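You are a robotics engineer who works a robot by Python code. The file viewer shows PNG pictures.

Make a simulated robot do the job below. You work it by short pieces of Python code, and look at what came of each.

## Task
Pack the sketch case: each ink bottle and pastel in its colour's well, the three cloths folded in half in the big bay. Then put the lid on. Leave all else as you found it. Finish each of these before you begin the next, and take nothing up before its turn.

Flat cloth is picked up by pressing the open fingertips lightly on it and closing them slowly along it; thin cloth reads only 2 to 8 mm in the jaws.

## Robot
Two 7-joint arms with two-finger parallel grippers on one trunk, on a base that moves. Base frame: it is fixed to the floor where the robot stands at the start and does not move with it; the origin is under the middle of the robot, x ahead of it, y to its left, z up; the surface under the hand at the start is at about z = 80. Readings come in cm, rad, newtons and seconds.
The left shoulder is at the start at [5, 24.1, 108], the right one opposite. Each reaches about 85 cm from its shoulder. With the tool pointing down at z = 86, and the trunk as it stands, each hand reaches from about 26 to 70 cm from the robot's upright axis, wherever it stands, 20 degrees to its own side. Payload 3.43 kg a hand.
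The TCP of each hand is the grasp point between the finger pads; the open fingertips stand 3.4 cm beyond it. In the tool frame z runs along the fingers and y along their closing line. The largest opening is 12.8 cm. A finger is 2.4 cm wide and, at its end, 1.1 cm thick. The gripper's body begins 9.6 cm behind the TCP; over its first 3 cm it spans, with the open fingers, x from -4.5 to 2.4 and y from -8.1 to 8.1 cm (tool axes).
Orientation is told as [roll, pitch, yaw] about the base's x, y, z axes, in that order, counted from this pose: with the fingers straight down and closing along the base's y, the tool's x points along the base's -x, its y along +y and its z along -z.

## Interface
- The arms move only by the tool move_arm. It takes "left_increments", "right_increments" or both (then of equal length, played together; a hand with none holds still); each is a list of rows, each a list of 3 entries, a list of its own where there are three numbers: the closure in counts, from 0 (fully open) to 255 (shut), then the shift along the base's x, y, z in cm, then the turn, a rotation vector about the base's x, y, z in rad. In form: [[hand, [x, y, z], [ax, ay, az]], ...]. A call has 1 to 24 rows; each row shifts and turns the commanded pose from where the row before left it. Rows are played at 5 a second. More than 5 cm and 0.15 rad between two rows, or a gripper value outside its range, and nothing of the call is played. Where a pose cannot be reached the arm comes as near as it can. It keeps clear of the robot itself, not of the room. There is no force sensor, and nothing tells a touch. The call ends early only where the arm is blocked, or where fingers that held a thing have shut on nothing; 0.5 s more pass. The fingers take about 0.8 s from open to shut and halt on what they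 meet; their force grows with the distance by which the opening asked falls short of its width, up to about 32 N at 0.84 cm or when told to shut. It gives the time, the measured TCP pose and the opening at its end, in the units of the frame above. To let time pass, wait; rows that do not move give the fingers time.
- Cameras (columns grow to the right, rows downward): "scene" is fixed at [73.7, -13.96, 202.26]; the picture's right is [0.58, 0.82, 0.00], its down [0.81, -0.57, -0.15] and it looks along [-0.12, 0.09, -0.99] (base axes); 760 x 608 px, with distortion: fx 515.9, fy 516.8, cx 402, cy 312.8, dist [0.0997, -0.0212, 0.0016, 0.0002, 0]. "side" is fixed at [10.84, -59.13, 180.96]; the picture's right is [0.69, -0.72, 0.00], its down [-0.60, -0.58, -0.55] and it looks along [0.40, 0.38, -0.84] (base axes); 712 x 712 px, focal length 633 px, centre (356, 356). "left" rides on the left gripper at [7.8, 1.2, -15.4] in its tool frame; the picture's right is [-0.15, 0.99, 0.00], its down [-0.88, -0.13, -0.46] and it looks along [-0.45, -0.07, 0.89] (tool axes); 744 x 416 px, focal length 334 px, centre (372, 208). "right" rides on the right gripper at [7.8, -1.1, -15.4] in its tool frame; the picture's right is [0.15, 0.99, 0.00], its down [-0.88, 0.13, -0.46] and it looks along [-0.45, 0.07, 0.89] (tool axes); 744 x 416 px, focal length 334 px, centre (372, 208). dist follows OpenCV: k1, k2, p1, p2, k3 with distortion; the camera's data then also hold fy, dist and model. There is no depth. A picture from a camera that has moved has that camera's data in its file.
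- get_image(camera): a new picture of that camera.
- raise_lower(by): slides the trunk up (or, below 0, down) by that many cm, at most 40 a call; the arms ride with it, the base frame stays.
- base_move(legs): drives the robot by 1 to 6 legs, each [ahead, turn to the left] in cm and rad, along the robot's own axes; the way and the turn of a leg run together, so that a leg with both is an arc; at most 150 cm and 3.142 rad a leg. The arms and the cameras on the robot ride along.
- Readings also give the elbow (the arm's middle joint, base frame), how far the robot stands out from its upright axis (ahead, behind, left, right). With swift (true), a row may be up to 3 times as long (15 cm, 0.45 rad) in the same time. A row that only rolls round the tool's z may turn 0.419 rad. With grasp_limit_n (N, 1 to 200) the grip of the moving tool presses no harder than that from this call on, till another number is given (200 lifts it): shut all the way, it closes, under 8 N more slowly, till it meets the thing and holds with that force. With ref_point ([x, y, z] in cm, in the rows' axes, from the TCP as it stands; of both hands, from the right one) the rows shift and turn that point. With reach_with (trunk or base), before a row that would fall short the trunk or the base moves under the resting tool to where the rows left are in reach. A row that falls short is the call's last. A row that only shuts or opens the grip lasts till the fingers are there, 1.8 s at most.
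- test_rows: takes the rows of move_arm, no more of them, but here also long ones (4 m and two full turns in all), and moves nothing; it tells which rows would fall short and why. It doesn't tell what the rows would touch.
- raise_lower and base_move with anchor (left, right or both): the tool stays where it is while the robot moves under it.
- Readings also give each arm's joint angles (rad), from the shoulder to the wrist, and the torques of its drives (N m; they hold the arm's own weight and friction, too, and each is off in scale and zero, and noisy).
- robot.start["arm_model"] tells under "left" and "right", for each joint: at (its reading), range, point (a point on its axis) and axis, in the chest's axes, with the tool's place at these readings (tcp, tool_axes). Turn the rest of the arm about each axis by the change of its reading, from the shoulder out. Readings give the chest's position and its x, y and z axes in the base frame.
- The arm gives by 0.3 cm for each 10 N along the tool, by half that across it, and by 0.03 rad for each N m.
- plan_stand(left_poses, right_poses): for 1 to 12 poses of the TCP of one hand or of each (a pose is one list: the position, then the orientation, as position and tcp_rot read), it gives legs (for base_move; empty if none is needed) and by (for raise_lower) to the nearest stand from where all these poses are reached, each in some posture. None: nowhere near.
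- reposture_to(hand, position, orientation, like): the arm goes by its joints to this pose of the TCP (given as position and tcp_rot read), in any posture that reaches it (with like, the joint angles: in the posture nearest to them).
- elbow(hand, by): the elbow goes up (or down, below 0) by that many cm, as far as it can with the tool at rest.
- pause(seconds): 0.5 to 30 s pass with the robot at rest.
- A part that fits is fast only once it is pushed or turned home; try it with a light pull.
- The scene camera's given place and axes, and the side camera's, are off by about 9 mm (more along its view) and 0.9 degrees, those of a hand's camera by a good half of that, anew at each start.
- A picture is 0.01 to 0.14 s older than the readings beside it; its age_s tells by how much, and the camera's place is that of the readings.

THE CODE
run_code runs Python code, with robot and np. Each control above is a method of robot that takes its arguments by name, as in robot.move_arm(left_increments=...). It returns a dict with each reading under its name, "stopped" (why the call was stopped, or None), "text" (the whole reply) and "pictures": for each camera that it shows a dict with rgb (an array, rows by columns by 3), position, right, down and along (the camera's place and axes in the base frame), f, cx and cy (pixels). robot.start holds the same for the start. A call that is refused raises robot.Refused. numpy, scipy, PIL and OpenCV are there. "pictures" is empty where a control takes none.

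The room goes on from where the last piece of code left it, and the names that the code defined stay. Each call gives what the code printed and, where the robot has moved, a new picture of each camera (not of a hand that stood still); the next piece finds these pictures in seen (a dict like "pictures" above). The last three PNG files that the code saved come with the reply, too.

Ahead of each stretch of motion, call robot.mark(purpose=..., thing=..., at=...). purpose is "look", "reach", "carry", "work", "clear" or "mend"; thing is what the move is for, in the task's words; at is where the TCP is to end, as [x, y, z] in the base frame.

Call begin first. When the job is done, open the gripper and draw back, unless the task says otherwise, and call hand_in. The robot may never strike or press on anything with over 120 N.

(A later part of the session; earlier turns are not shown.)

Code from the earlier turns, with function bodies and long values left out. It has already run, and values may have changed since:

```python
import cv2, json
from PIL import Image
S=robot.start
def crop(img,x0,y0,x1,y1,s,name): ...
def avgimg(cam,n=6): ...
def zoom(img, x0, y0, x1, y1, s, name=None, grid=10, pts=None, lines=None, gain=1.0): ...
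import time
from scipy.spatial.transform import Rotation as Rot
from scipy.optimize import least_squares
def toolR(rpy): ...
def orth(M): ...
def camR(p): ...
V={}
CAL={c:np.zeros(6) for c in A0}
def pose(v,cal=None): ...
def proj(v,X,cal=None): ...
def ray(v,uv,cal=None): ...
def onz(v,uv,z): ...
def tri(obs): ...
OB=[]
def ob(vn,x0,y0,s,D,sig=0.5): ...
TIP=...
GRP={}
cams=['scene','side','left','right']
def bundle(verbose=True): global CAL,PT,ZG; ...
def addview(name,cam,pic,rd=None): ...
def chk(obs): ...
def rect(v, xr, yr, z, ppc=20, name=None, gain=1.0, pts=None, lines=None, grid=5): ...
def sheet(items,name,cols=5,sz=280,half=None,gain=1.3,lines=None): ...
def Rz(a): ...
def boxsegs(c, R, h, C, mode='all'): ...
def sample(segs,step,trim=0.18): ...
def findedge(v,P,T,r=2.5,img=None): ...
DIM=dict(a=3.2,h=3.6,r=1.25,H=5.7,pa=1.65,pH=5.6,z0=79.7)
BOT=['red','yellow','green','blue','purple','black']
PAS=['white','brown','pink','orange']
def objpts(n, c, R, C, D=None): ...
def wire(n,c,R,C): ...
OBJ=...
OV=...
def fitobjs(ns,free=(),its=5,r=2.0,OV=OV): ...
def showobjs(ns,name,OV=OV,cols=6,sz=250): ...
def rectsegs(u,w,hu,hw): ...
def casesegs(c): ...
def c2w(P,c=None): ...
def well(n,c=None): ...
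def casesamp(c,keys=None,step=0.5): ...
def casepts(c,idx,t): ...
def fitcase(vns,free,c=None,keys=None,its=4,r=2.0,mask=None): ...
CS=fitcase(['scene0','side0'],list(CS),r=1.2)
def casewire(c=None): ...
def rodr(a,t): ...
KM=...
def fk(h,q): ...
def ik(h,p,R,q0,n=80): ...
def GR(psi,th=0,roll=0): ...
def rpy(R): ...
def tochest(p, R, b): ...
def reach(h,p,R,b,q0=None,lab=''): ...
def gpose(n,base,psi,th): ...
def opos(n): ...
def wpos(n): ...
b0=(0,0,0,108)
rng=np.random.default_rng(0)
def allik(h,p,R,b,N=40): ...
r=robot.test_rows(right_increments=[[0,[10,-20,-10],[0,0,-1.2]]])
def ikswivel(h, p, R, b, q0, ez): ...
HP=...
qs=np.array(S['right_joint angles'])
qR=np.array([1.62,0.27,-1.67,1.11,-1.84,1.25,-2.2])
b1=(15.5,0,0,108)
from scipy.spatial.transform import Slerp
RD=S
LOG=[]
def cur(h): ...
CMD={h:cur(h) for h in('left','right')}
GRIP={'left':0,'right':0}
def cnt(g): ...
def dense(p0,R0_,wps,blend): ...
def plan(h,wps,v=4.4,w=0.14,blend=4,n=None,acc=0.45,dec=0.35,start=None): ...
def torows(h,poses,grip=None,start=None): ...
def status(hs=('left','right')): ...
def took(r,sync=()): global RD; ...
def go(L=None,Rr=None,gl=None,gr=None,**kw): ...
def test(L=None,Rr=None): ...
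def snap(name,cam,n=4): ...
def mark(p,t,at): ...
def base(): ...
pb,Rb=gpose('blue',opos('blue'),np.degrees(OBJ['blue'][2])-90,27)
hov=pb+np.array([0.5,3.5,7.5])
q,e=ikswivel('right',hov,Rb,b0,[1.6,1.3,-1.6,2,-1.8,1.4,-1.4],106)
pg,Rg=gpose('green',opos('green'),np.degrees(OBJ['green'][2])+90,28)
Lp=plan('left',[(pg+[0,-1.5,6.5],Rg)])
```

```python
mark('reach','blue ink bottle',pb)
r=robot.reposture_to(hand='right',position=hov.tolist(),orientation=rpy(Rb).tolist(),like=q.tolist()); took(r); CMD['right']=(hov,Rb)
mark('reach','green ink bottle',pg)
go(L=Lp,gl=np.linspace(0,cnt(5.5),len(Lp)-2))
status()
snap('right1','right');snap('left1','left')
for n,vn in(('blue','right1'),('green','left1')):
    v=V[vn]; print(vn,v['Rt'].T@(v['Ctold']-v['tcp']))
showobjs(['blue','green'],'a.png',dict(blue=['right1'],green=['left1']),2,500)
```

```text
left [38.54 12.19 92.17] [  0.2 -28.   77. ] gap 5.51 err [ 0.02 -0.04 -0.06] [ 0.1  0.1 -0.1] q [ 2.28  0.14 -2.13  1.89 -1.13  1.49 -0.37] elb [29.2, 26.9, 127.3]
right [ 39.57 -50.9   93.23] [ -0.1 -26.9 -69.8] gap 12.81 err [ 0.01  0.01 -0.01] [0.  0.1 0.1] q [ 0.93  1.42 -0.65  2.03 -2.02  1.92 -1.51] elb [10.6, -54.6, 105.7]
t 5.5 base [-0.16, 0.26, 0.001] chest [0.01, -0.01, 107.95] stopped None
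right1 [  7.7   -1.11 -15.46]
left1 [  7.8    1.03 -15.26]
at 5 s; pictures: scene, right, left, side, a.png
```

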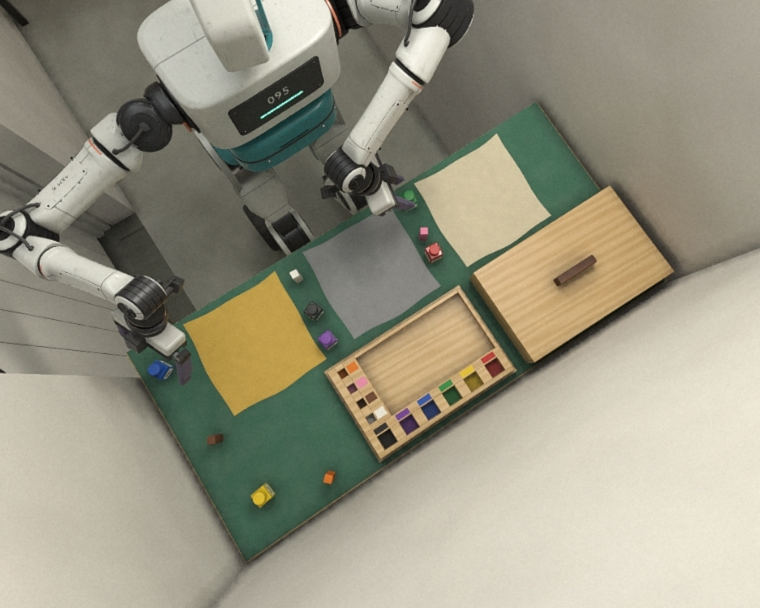

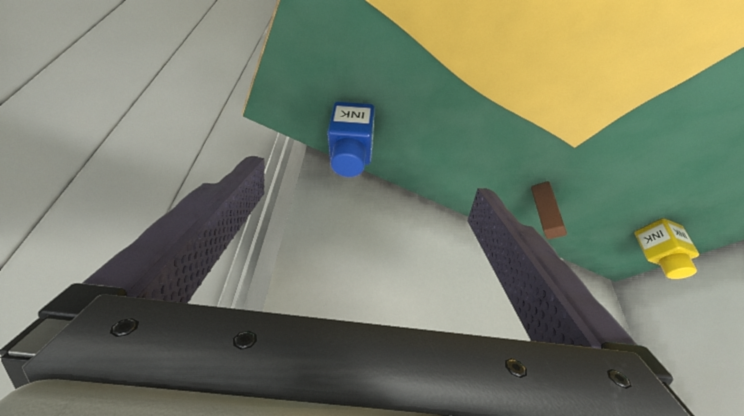

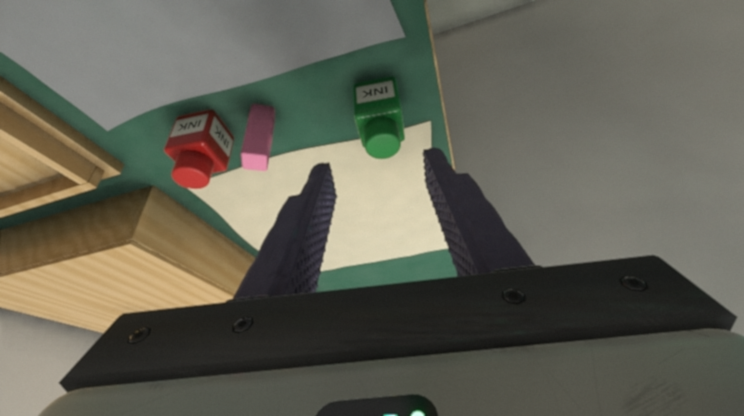

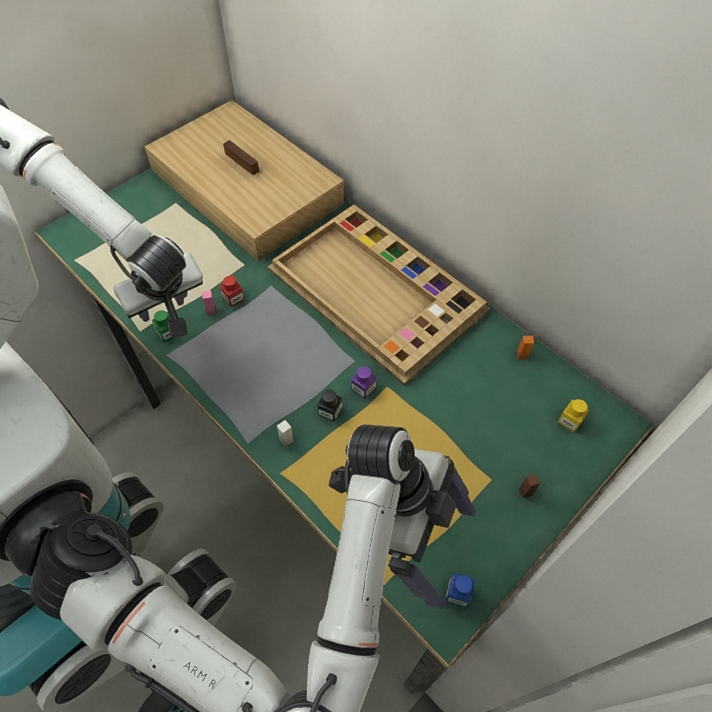

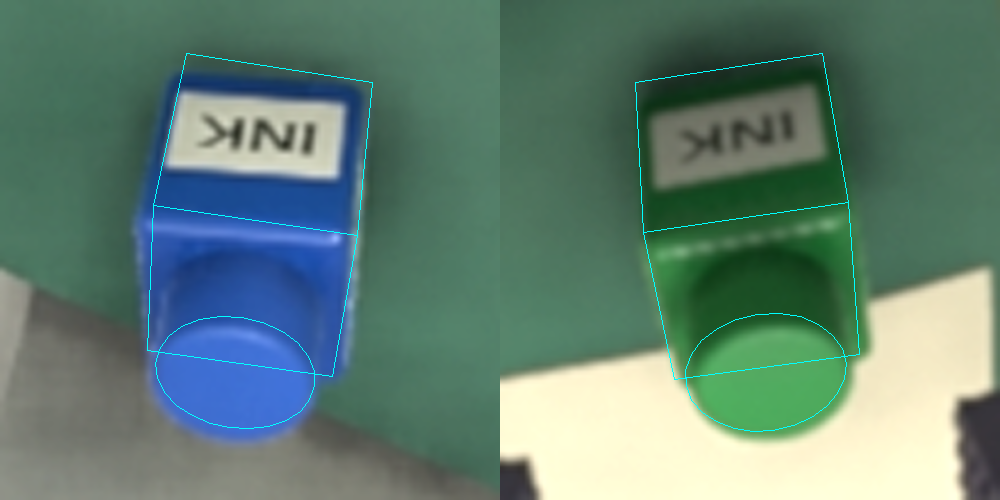

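```python
DIM.update(a=3.25,rr=0.25,lw=1.3,l0=0.45,l1=2.2)
def objpts(n,c,R,C,D=None,step=0.25):
    D=D or DIM; q=R.T@(C-c)
    if n in PAS:
        h=np.array([D['pa']/2,D['pa']/2,D['pH']/2]); sg=boxsegs(c+R@[0,0,h[2]],R,h,C,'all')
        P,T=sample(sg,step); U=P/h
        return (lambda D:(U+[0,0,1])*[D['pa']/2,D['pa']/2,D['pH']/2]),T
    h=np.array([D['a']/2,D['a']/2,D['h']/2]); sg=boxsegs(c+R@[0,0,h[2]],R,h,C,'sil')
    P,T=sample(sg,step,0.3); Pw=P+[0,0,h[2]]; keep=np.ones(len(P),bool)
    for z in np.linspace(D['h'],D['H'],8):
        I=Pw+(q-Pw)*((z-Pw[:,2])/(q[2]-Pw[:,2]))[:,None]; keep&=np.hypot(I[:,0],I[:,1])>D['r']+0.25
    N=np.cross(T,q-Pw); N/=np.linalg.norm(N,axis=1)[:,None]; SG=np.sign(P)*(np.abs(T)<.5); N*=np.sign((N*SG).sum(1))[:,None]
    U=(P/h)[keep];T=T[keep];O=(N-SG)[keep]
    an=np.linspace(0,2*np.pi,32,endpoint=False); vd=(q-[0,0,D['H']]); vd/=np.linalg.norm(vd)
    an=an[(np.cos(an)*vd[0]+np.sin(an)*vd[1])<0.1]
    LP=[];LT=[]   # labels: (face normal, along, level)
    for f in(np.array([1.,0,0]),np.array([-1.,0,0]),np.array([0,1.,0]),np.array([0,-1.,0])):
        w=q-f*h[0]-[0,0,1.3]
        if w@f/np.linalg.norm(w)>0.25:
            e=np.cross([0,0,1],f)
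            for t in np.linspace(-.75,.75,8):
                for lv in(0,1): LP.append((f,e*t,lv));LT.append(e)
            for t in np.linspace(.2,.8,5):
                for s in(-1,1): LP.append((f,e*s,t));LT.append([0,0,1])
    F=np.array([l[0] for l in LP]).reshape(-1,3);E=np.array([l[1] for l in LP]).reshape(-1,3);LV=np.array([l[2] for l in LP],float)
    def fn(D):
        return np.r_[(U+[0,0,1])*[D['a']/2,D['a']/2,D['h']/2]+O*D['rr'],np.c_[D['r']*np.cos(an),D['r']*np.sin(an),np.full(len(an),D['H'])],F*D['a']/2+E*D['lw']+np.outer(D['l0']+LV*(D['l1']-D['l0']),[0,0,1])]
    return fn,np.r_[T,np.c_[-np.sin(an),np.cos(an),0*an],np.array(LT).reshape(-1,3)]
def handmask(v,P,gap=None):
    # True where the points are not hidden by the camera's own gripper
    if 'tcp' not in v: return np.ones(len(P),bool)
    g=v['gap']/2; m=np.zeros(v['rgb'].shape[:2],np.uint8); C,R=pose(v)
    def hull(pts): cv2.fillConvexPoly(m,cv2.convexHull(proj(v,v['tcp']+np.array(pts,float)@v['Rt'].T).round().astype(np.int32)),1)
    for s in(-1,1):
        hull([[x,s*y,3.45] for x in(-1.25,1.25) for y in(g,g+1.15)]+[[x,s*y,z] for x in(-1.3,1.3) for y in(g,g+1.75) for z in(0.8,)]+[[x,s*y,-8] for x in(-1.3,1.3) for y in(g,g+1.9)])
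    hull([[x,y,-9.3] for x in(-1,2.5) for y in(-8.1,8.1)]+[[2.5,y,-12] for y in(-7,7)]+[[x,y,-7.7] for x in(-1.3,1.3) for y in(-g-1.9,g+1.9)])
    m=cv2.dilate(m,np.ones((5,5),np.uint8)); v['mask']=m
    uv=proj(v,P).round().astype(int); H,W=m.shape; ins=(uv[:,0]>=0)&(uv[:,0]<W)&(uv[:,1]>=0)&(uv[:,1]<H)&((P-C)@R[:,2]>1)
    o=np.zeros(len(P),bool); o[ins]=m[uv[ins,1],uv[ins,0]]==0; return o
DV={}
def pose(v,cal=None):
    d=(cal or CAL)[v['cam']]; e=(cal if cal and id(v) in cal else DV).get(id(v))
    if e is not None: d=d+e
    return v['C']+v['Rc']@d[:3], v['Rc']@Rot.from_rotvec(d[3:6]).as_matrix()
CV={'scene0':None,'side0':None}   # case views -> keys
def joint(its=3,r=2.0,dimfree=('a','h','r','H','pa','pH','z0','lw','l0','l1','rr'),csfree=('x','y','z','yaw','hu','hw','ub','wb','pb','sb','up','pp','wp','sp','bu0','bu1','bw0','bw1','qu','qh','qw','rw','rhw','rhu')):
    global CAL
    ns=list(OV); nm=[n for n in sorted({o[1] for o in OB}) if sum(o[1]==n for o in OB)>=2 and n not in BOT+PAS]
    for n in nm:
        if n not in PT: PT[n]=tri([(o[0],o[2]) for o in OB if o[1]==n])
    hv=sorted({vn for n in ns for vn in OV[n] if 'tcp' in V[vn]}|{vn for vn in CV if 'tcp' in V[vn]})
    byv={}
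    for o in OB:
        if o[1] in nm: byv.setdefault(o[0],[]).append(o)
    byv={k:([nm.index(o[1]) for o in L],np.array([o[2] for o in L]),np.array([o[3] for o in L])[:,None]) for k,L in byv.items()}
    for it in range(its):
        M={}
        for n in ns:
            o=OBJ[n];c=np.r_[o[:2],DIM['z0']];R=Rz(o[2])
            for vn in OV[n]:
                v=V[vn]; f,T=objpts(n,c,R,pose(v)[0]); P=c+f(DIM)@R.T; e,nn,ok,g=findedge(v,P,T@R.T,r*(1.5 if 'tcp' in v else 1)); ok&=handmask(v,P); M.setdefault(vn,[]).append((n,f,e,nn,ok))
        MC=[]
        for vn,keys in CV.items():
            idx,t=casesamp(CS,keys); P,T=casepts(CS,idx,t); e,nn,ok,g=findedge(V[vn],P,T,r*(1.5 if 'tcp' in V[vn] else .7)); ok&=handmask(V[vn],P)
            if 'occ' in V[vn]: ok&=V[vn]['occ'](P)
            MC.append((vn,idx[ok],t[ok],e[ok],nn[ok]))
        sizes=[24,2,6*len(hv),3*len(ns),len(dimfree),len(csfree),3*len(nm)]; cu=np.cumsum([0]+sizes)
        x0=np.r_[np.concatenate([CAL[c] for c in cams]),1.15,3.4,np.concatenate([DV.get(id(V[k]),np.zeros(6)) for k in hv]),np.concatenate([OBJ[n] for n in ns]),[DIM[k] for k in dimfree],[CS[k] for k in csfree],np.concatenate([PT[n] for n in nm])]
        def res(x,show=False):
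            p=[x[a:b] for a,b in zip(cu[:-1],cu[1:])]; cal={c:p[0][6*i:6*i+6] for i,c in enumerate(cams)}; out=[]
            for i,k in enumerate(hv): cal[id(V[k])]=p[2][6*i:6*i+6]; out.append(p[2][6*i:6*i+6]/[.06,.06,.06,.0015,.0015,.0015])
            for c in cams: out.append(cal[c]/([.5,.5,1.2,.009,.009,.009] if c in('scene','side') else [.3,.3,.35,.005,.005,.005]))
            w,tz=p[1]; out.append([(w-1.15)/.1,(tz-3.4)/.07]); D=dict(DIM);D.update(zip(dimfree,p[4])); cs=dict(CS);cs.update(zip(csfree,p[5])); X=p[6].reshape(-1,3)
            for vn,sx,sy,uv in TIP:
                v=V[vn]; out.append((proj(v,v['tcp']+v['Rt']@np.array([sx*w,sy*6.4,tz]),{v['cam']:cal[v['cam']],id(v):None})-uv)/0.7)
            for vn,(ii,uv,sg) in byv.items(): out.append(((proj(V[vn],X[ii],cal)-uv)/sg).ravel())
            out.append([(X[i,2]-D['z0']-0.15)/0.12 for i,n in enumerate(nm) if GRP.get(n)=='cloth'])
            rob=lambda e,s:np.sign(e)*np.sqrt(np.log1p((e/0.6)**2))*0.6/s
            for vn,L in M.items():
                P=np.concatenate([(np.r_[p[3][3*ns.index(n):][:2],D['z0']]+f(D)@Rz(p[3][3*ns.index(n)+2]).T)[ok] for n,f,e,nn,ok in L])
                e=((proj(V[vn],P,cal)-np.concatenate([l[2][l[4]] for l in L]))*np.concatenate([l[3][l[4]] for l in L])).sum(1); out.append(rob(e,1.2))
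                if show: print(vn,'obj med %.2f'%np.median(np.abs(e)),end='; ')
            for vn,idx,t,e,nn in MC:
                e=((proj(V[vn],casepts(cs,idx,t)[0],cal)-e)*nn).sum(1); out.append(rob(e,0.8))
                if show: print(vn,'case med %.2f (%d)'%(np.median(np.abs(e)),len(e)),end='; ')
            return np.concatenate(out)
        s=least_squares(res,x0,max_nfev=6,x_scale='jac'); x=s.x; p=[x[a:b] for a,b in zip(cu[:-1],cu[1:])]
        CAL={c:p[0][6*i:6*i+6] for i,c in enumerate(cams)}
        for i,k in enumerate(hv): DV[id(V[k])]=p[2][6*i:6*i+6]
        for i,n in enumerate(ns): OBJ[n]=p[3][3*i:3*i+3]
        DIM.update(zip(dimfree,p[4])); CS.update(zip(csfree,p[5])); PT.update(zip(nm,p[6].reshape(-1,3)))
    res(x,True); print()
    for c in cams: print(c,CAL[c][:3],np.degrees(CAL[c][3:]),end='; ')
    print('\n',p[1],{k:round(float(v),2) for k,v in DIM.items()}); print({k:round(float(np.degrees(v) if k=='yaw' else v),2) for k,v in CS.items()})
    print({k:DV[id(V[k])][:3].round(2).tolist() for k in hv})
    print({n:(OBJ[n][:2].round(2).tolist(),round(float(np.degrees(OBJ[n][2])),1)) for n in ns})
ob('right1',0,0,1,dict(TNR=(244.5,116.5),YFR=(575,148.5)),1.2)
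ob('left1',0,0,1,dict(GNL=(405.5,38.5),GFL=(108,130.5),CNR=(431,122)),1.2)
for n in('blue','brown','yellow'): OV[n].append('right1')
for n in('green','red','pink'): OV[n].append('left1')
t0=time.time(); joint(its=2,r=3,dimfree=('z0','lw','l0','l1')); joint(its=3,r=1.5); print(time.time()-t0)
def showfit(L,name,cols=4,sz=350):
    its=[]
    for n,vn,c,R in L:
        v=V[vn]; f,T=objpts(n,c,R,pose(v)[0]); P=c+f(DIM)@R.T; T=T@R.T
        its.append((v,c+R@[0,0,2.8],[[p-0.07*t,p+0.07*t] for p,t in zip(P,T)]))
    sheet(its,name,cols,sz)
showfit([(n,vn,opos(n),Rz(OBJ[n][2])) for n,vn in[('blue','right1'),('green','left1'),('red','left1'),('pink','left1'),('brown','right1'),('yellow','right1'),('blue','side0'),('green','left0')]],'a.png')
```

```text
scene0 obj med 0.30; left0 obj med 0.46; right0 obj med 0.33; left1 obj med 0.32; side0 obj med 0.27; right1 obj med 0.43; scene0 case med 0.08 (584); side0 case med 0.09 (584); 
scene [ 0.63  0.35 -2.69] [-0.19  0.57 -0.04]; side [ 0.86 -0.18  1.15] [-0.23  0.66  0.17]; left [-0.44  0.55 -0.06] [ 0.05  0.08 -0.36]; right [ 0.04 -0.31 -0.08] [ 0.55  0.06 -0.02]; 
 [1.15 3.32] {'a': 3.25, 'h': 3.84, 'r': 1.23, 'H': 5.61, 'pa': 1.74, 'pH': 5.38, 'z0': 79.94, 'rr': 0.25, 'lw': 1.41, 'l0': 0.5, 'l1': 2.47}
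{'x': 74.52, 'y': -6.77, 'z': 82.95, 'yaw': -2.29, 'hu': 11.57, 'hw': 18.65, 'ub': 8.78, 'wb': 14.89, 'pb': 5.99, 'sb': 3.53, 'up': 2.91, 'pp': 4.09, 'wp': -15.75, 'sp': 1.96, 'bu0': -10.82, 'bu1': 4.99, 'bw0': -11.49, 'bw1': 17.7, 'qu': 6.18, 'qh': 0.83, 'qw': 1.68, 'rw': -13.17, 'rhw': 1.22, 'rhu': 1.0}
{'left0': [0.03, 0.01, -0.01], 'left1': [-0.03, -0.04, -0.07], 'right0': [-0.01, -0.0, -0.02], 'right1': [0.02, -0.07, -0.03]}
{'red': ([53.08, 12.34], -9.6), 'yellow': ([76.39, -51.73], 4.5), 'green': ([38.78, 15.08], -10.2), 'blue': ([39.48, -55.67], 22.4), 'purple': ([55.88, -20.65], 2.4), 'black': ([48.24, -19.5], 20.5), 'white': ([38.92, -18.15], -4.2), 'brown': ([59.91, -53.73], -28.4), 'pink': ([47.92, 12.95], -32.6), 'orange': ([81.87, -37.47], 41.4)}
scene0 obj med 0.23; left0 obj med 0.33; right0 obj med 0.22; left1 obj med 0.21; side0 obj med 0.25; right1 obj med 0.24; scene0 case med 0.06 (586); side0 case med 0.07 (588); 
scene [ 0.6   0.34 -2.68] [-0.2   0.58  0.01]; side [ 0.73 -0.23  1.14] [-0.25  0.73  0.2 ]; left [-0.43  0.52 -0.07] [-0.02  0.05 -0.36]; right [ 0.06 -0.32 -0.07] [ 0.53  0.04 -0.  ]; 
 [1.15 3.32] {'a': 3.3, 'h': 4.0, 'r': 1.25, 'H': 5.68, 'pa': 1.75, 'pH': 5.44, 'z0': 79.86, 'rr': 0.32, 'lw': 1.39, 'l0': 0.65, 'l1': 2.61}
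{'x': 74.53, 'y': -6.79, 'z': 82.94, 'yaw': -2.32, 'hu': 11.57, 'hw': 18.64, 'ub': 8.78, 'wb': 14.89, 'pb': 5.99, 'sb': 3.53, 'up': 2.91, 'pp': 4.09, 'wp': -15.75, 'sp': 1.96, 'bu0': -10.82, 'bu1': 4.98, 'bw0': -11.49, 'bw1': 17.7, 'qu': 6.19, 'qh': 0.83, 'qw': 1.68, 'rw': -13.14, 'rhw': 1.19, 'rhu': 1.0}
{'left0': [0.03, -0.0, -0.0], 'left1': [-0.03, -0.04, -0.08], 'right0': [0.01, -0.0, -0.04], 'right1': [0.03, -0.07, -0.01]}
{'red': ([53.07, 12.33], -9.4), 'yellow': ([76.37, -51.76], 6.5), 'green': ([38.78, 15.06], -9.8), 'blue': ([39.44, -55.65], 24.5), 'purple': ([55.87, -20.64], 3.4), 'black': ([48.23, -19.49], 20.8), 'white': ([38.93, -18.15], -5.2), 'brown': ([59.9, -53.73], -28.7), 'pink': ([47.96, 12.98], -32.4), 'orange': ([81.87, -37.49], 41.6)}
14.311034679412842
at 5 s; pictures: a.png
```

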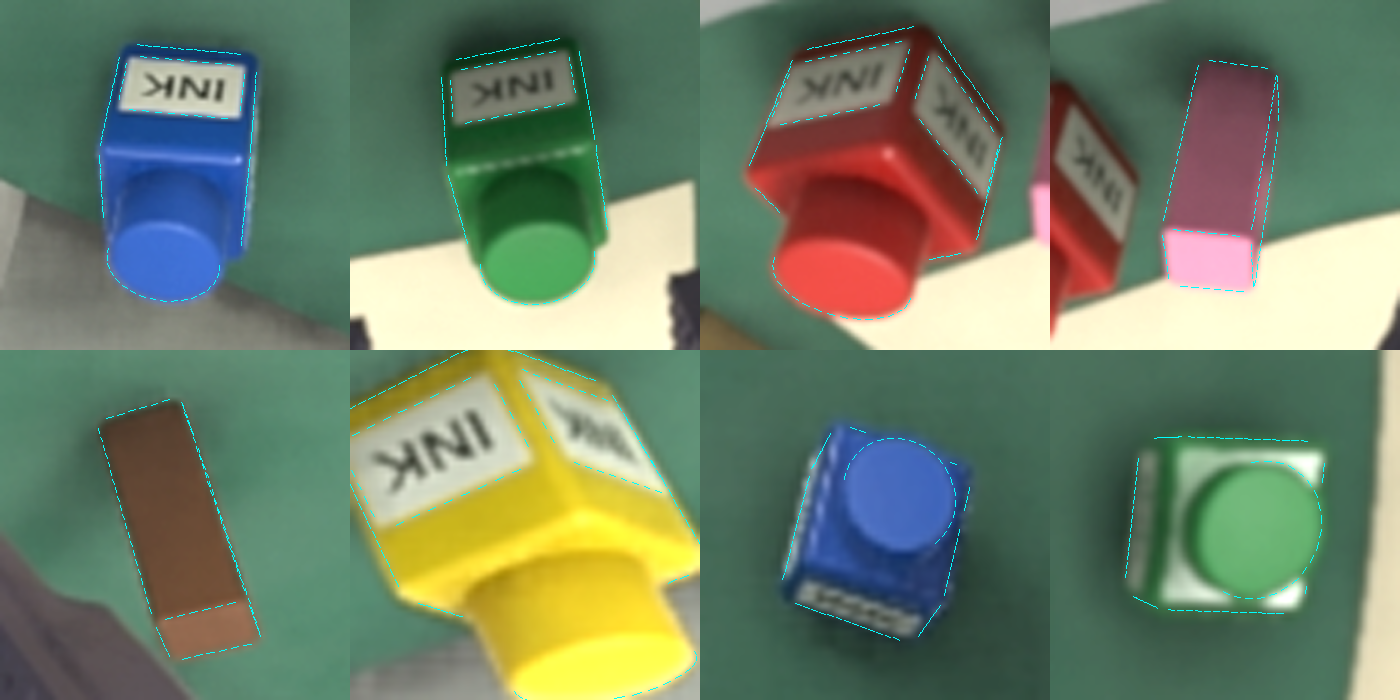

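```python
CS.update(qu=5.98,qh=0.63)
TH={'blue':27,'green':28}
pb,Rb=gpose('blue',opos('blue'),np.degrees(OBJ['blue'][2])-90,27)
pg,Rg=gpose('green',opos('green'),np.degrees(OBJ['green'][2])+90,28)
Rp=plan('right',[(pb+[0,0,3],Rb),(pb,Rb)],v=2.5,blend=2.5); Lp=plan('left',[(pg+[0,0,3],Rg),(pg,Rg)],v=2.5,blend=2.5,n=len(Rp))
mark('reach','blue and green ink bottles',pb)
go(L=Lp,Rr=Rp,gl=cnt(5.5),gr=cnt(5.5))
status()
snap('right2','right');snap('left2','left')
def toolobj(h,c,R):
    p,Rt=cur(h); return Rt.T@(c-p),Rt.T@R
for n,vn in(('blue','right2'),('green','left2')):
    o=OBJ[n].copy(); fitobjs_=None
def fitone(n,vn,c,R,free=(0,1,5),r=3,its=5,prior=(1,1,1,.2,.2,.3),axes=np.eye(3),verbose=True):
    # pose of one thing from one view; free: shifts 0..2 and turns 3..5 along 'axes'
    v=V[vn]; x=np.zeros(6); free=list(free)
    def ps(x):
        Q=Rot.from_rotvec(axes@x[3:]).as_matrix(); piv=c+R@[0,0,3.]; return piv+Q@(c-piv)+axes@x[:3],Q@R
    for it in range(its):
        c1,R1=ps(x); f,T=objpts(n,c1,R1,pose(v)[0],step=0.15); U=f(DIM); P=c1+U@R1.T
        e,nn,ok,g=findedge(v,P,T@R1.T,r if it<2 else 2); ok&=handmask(v,P)
        def res(y):
            z=np.zeros(6);z[free]=y;c2,R2=ps(z); return np.r_[((proj(v,c2+U@R2.T)-e)*nn).sum(1)[ok],0.5*y/np.array(prior)[free]]
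        s=least_squares(res,x[free],loss='cauchy',f_scale=0.6); x[free]=s.x
    if verbose: print(n,vn,'shift',x[:3],'turn',np.degrees(x[3:]).round(1),'med %.2f n %d'%(np.median(np.abs(s.fun)),ok.sum()))
    return ps(x)
F=[(n,vn)+fitone(n,vn,opos(n),Rz(OBJ[n][2])) for n,vn in(('blue','right2'),('green','left2'))]
showfit(F,'a.png',2,500)
```

```text
left [38.55 13.8  85.68] [  0.1 -28.   79.9] gap 5.51 err [-0.01 -0.02 -0.02] [ 0.   0.1 -0.2] q [ 2.17  0.12 -2.24  1.93 -1.24  1.37 -0.26] elb [31.3, 26.4, 124.5]
right [ 38.96 -54.52  85.75] [ -0.2 -27.  -65.5] gap 5.51 err [0.03 0.02 0.04] [-0.1  0.2 -0.1] q [ 0.73  1.6  -0.79  2.01 -2.05  1.52 -1.55] elb [6.4, -55.1, 108.5]
t 7.2 base [-0.16, 0.26, 0.001] chest [-0.0, -0.0, 108.01] stopped None
blue right2 shift [ 0.07 -0.06  0.  ] turn [0.  0.  1.3] med 0.45 n 156
green left2 shift [-0.03  0.11  0.  ] turn [ 0.   0.  -0.1] med 0.13 n 156
at 7 s; pictures: scene, right, left, side, a.png
```

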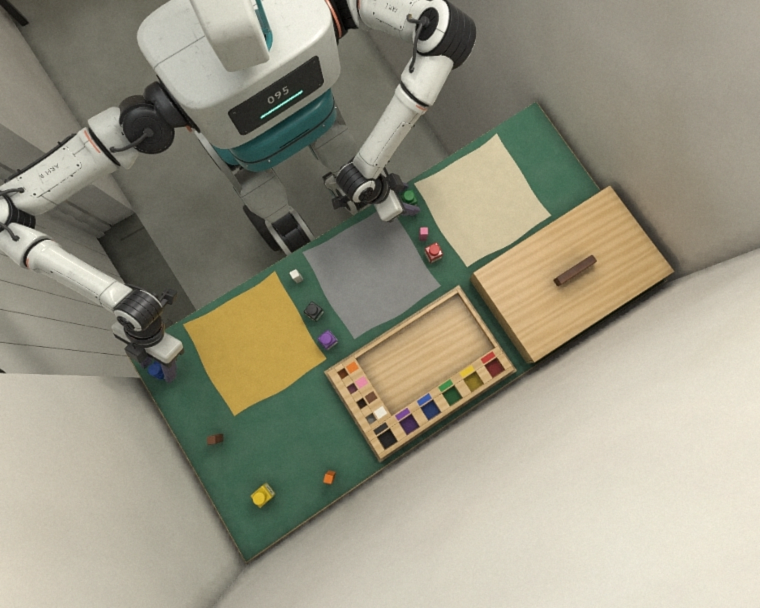

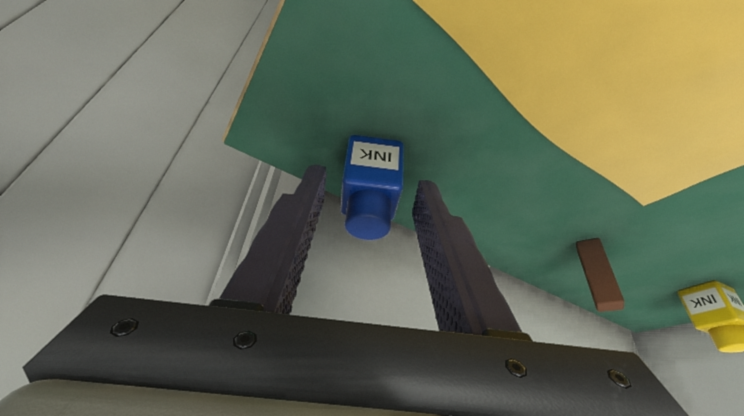

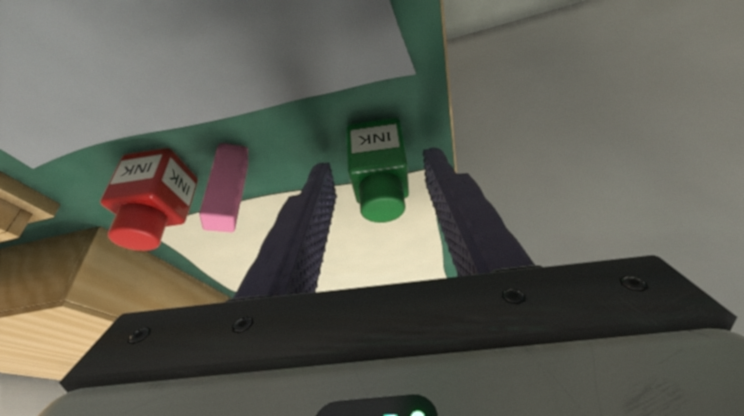

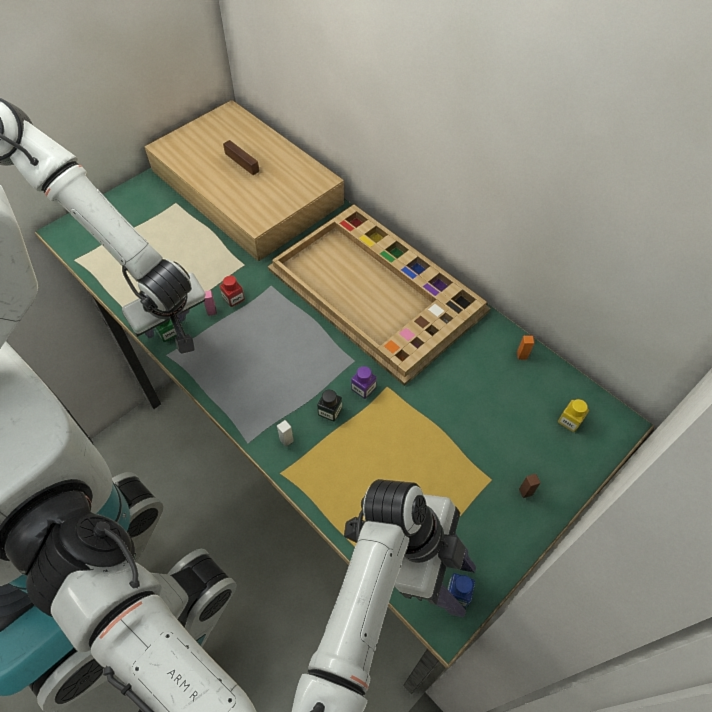

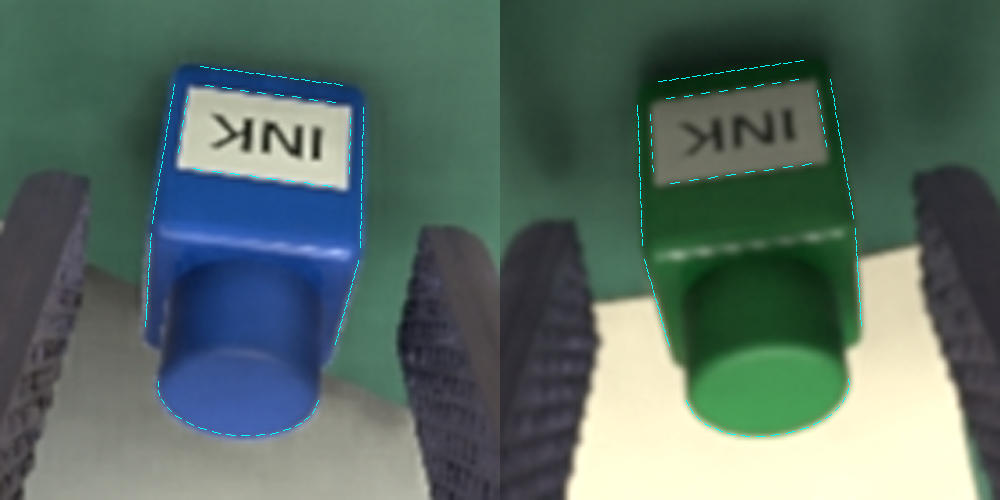

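```python
go(L=[CMD['left']],Rr=[CMD['right']],gl=255,gr=255,grasp_limit_n=16)
status()
snap('right3','right');snap('left3','left')
HOLD={}
def held(n,h,vn,c,R):
    v=V[vn]; HOLD[h]=(n,v['Rt'].T@(c-v['tcp']),v['Rt'].T@R); print(n,'in tool',HOLD[h][1])
F=[]
for n,h,vn in(('blue','right','right3'),('green','left','left3')):
    c,R=fitone(n,vn,opos(n),Rz(OBJ[n][2])); F.append((n,vn,c,R)); held(n,h,vn,c,R); print(np.degrees(Rot.from_matrix(R).as_rotvec()))
showfit(F,'a.png',2,400)
pwb,Rwb=gpose('blue',wpos('blue'),-2.3,27); pwg,Rwg=gpose('green',wpos('green'),-2.3,28)
ADV=15.5
Rp=plan('right',[(pb+[0,1,8],Rb),(np.array([52,-32,95.]),GR(-30,27)),(pwb+[-ADV-6,0,7],Rwb)],blend=[4,12])
Lp=plan('left',[(pg+[0,0,8.5],Rg),(np.array([60,14,95.]),Rwg)],blend=5,n=len(Rp))
test(L=Lp,Rr=Rp+[(pwb+[-ADV,0,0],Rwb)])
```

```text
left [38.56 13.8  85.69] [  0.1 -27.9  80.2] gap 3.34 err [-0.   -0.02 -0.01] [-0.1  0.1  0. ] q [ 2.17  0.13 -2.24  1.92 -1.23  1.37 -0.26] elb [31.3, 26.4, 124.5]
right [ 38.97 -54.52  85.75] [ -0.1 -27.  -65.5] gap 3.34 err [0.04 0.02 0.04] [-0.   0.1 -0. ] q [ 0.73  1.6  -0.79  2.01 -2.05  1.52 -1.55] elb [6.4, -55.1, 108.6]
t 9.1 base [-0.16, 0.26, 0.001] chest [-0.0, -0.0, 108.01] stopped None
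blue right3 shift [ 0.09 -0.07  0.  ] turn [ 0.   0.  -0.1] med 0.47 n 98
blue in tool [1.49 0.02 5.86]
[ 0.    0.   24.38]
green left3 shift [0.03 0.09 0.  ] turn [0.  0.  0.1] med 0.32 n 98
green in tool [ 1.51 -0.03  5.8 ]
[ 0.    0.   -9.67]
test 16 rows: every row is in reach
at 9 s; pictures: scene, right, left, side, a.png
```

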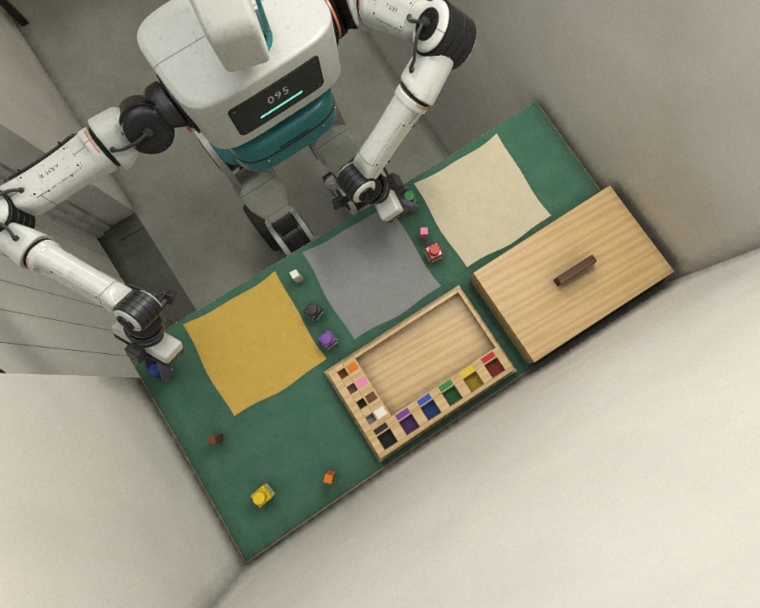

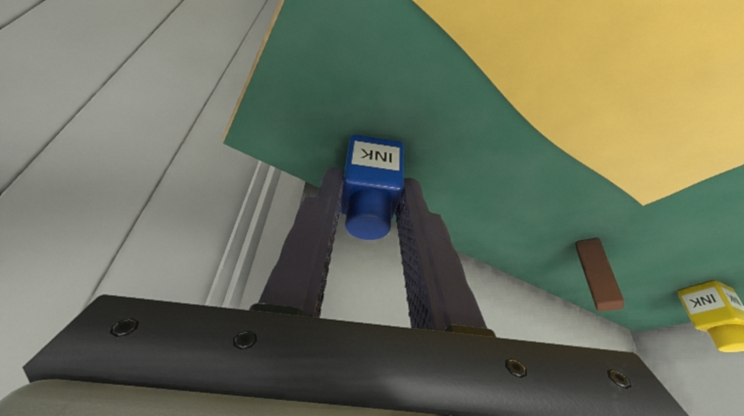

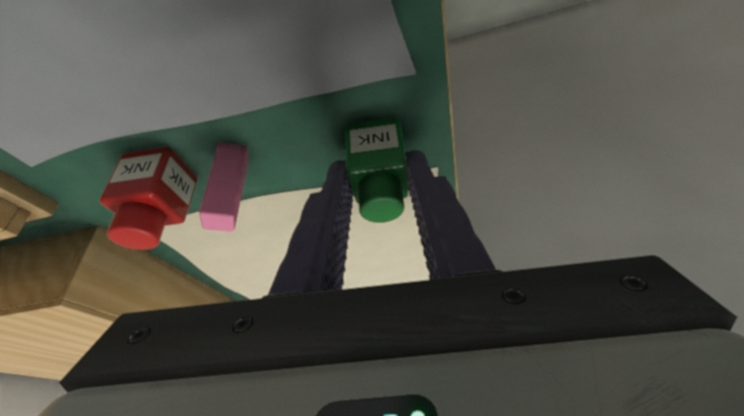

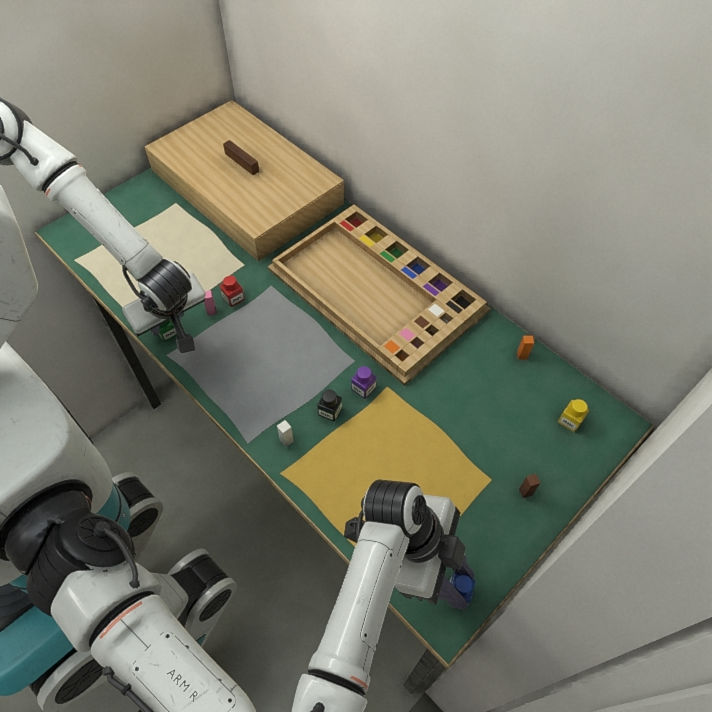

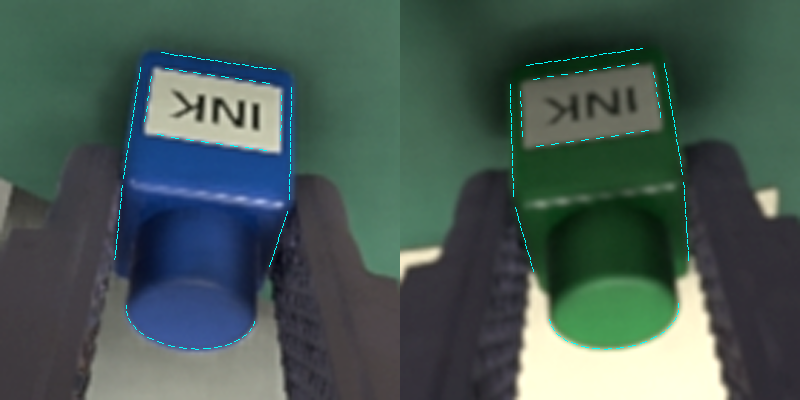

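```python
mark('carry','blue and green ink bottles',pwb)
ok=go(L=Lp,Rr=Rp)
status()
if ok:
    r=robot.base_move(legs=[[ADV,0]]); took(r,('left','right')); status(); print(r['stands out'])
    snap('right4','right');snap('left4','left')
    im=Image.new('RGB',(1488,1000))
    for i,vn in enumerate(('right4','left4')):
        im.paste(zoom(V[vn]['rgb'],0,0,744,250,2,None,0,lines=[proj(V[vn],s) for s in casewire() if ((s-pose(V[vn])[0])@pose(V[vn])[1][:,2]>2).all()]),(0,500*i))
    im.save('a.png')
```

```text
left [60.03 13.98 94.94] [ -0.2 -28.1  -2.1] gap 3.34 err [ 0.03 -0.02 -0.06] [-0.2 -0.1  0.1] q [ 2.1   0.49 -2.07  1.59 -1.53  1.07 -2.09] elb [29.9, 37.1, 121.4]
right [ 60.44 -10.13  93.77] [  0.  -26.8  -2.5] gap 3.34 err [-0.02  0.04 -0.03] [ 0.   0.2 -0.2] q [ 1.49  0.39 -1.23  1.49 -2.09  1.64 -2.1 ] elb [34.4, -34.0, 106.3]
t 12.6 base [-0.16, 0.26, 0.001] chest [0.01, -0.01, 108.02] stopped None
left [75.59 14.09 94.95] [  0.2 -28.   -2.2] gap 3.34 err [0. 0. 0.] [0. 0. 0.] q [ 2.1   0.48 -2.07  1.58 -1.53  1.07 -2.1 ] elb [45.4, 37.0, 121.4]
right [ 75.98 -10.05  93.76] [  0.  -26.8  -2.5] gap 3.34 err [0. 0. 0.] [0. 0. 0.] q [ 1.49  0.39 -1.23  1.49 -2.09  1.64 -2.1 ] elb [50.0, -34.0, 106.3]
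t 14.2 base [15.61, -0.0, 0.0] chest [15.56, 0.01, 108.02] stopped None
[63.0, 28.0, 44.0, 41.0]
at 14 s; pictures: scene, right, left, side, a.png
```

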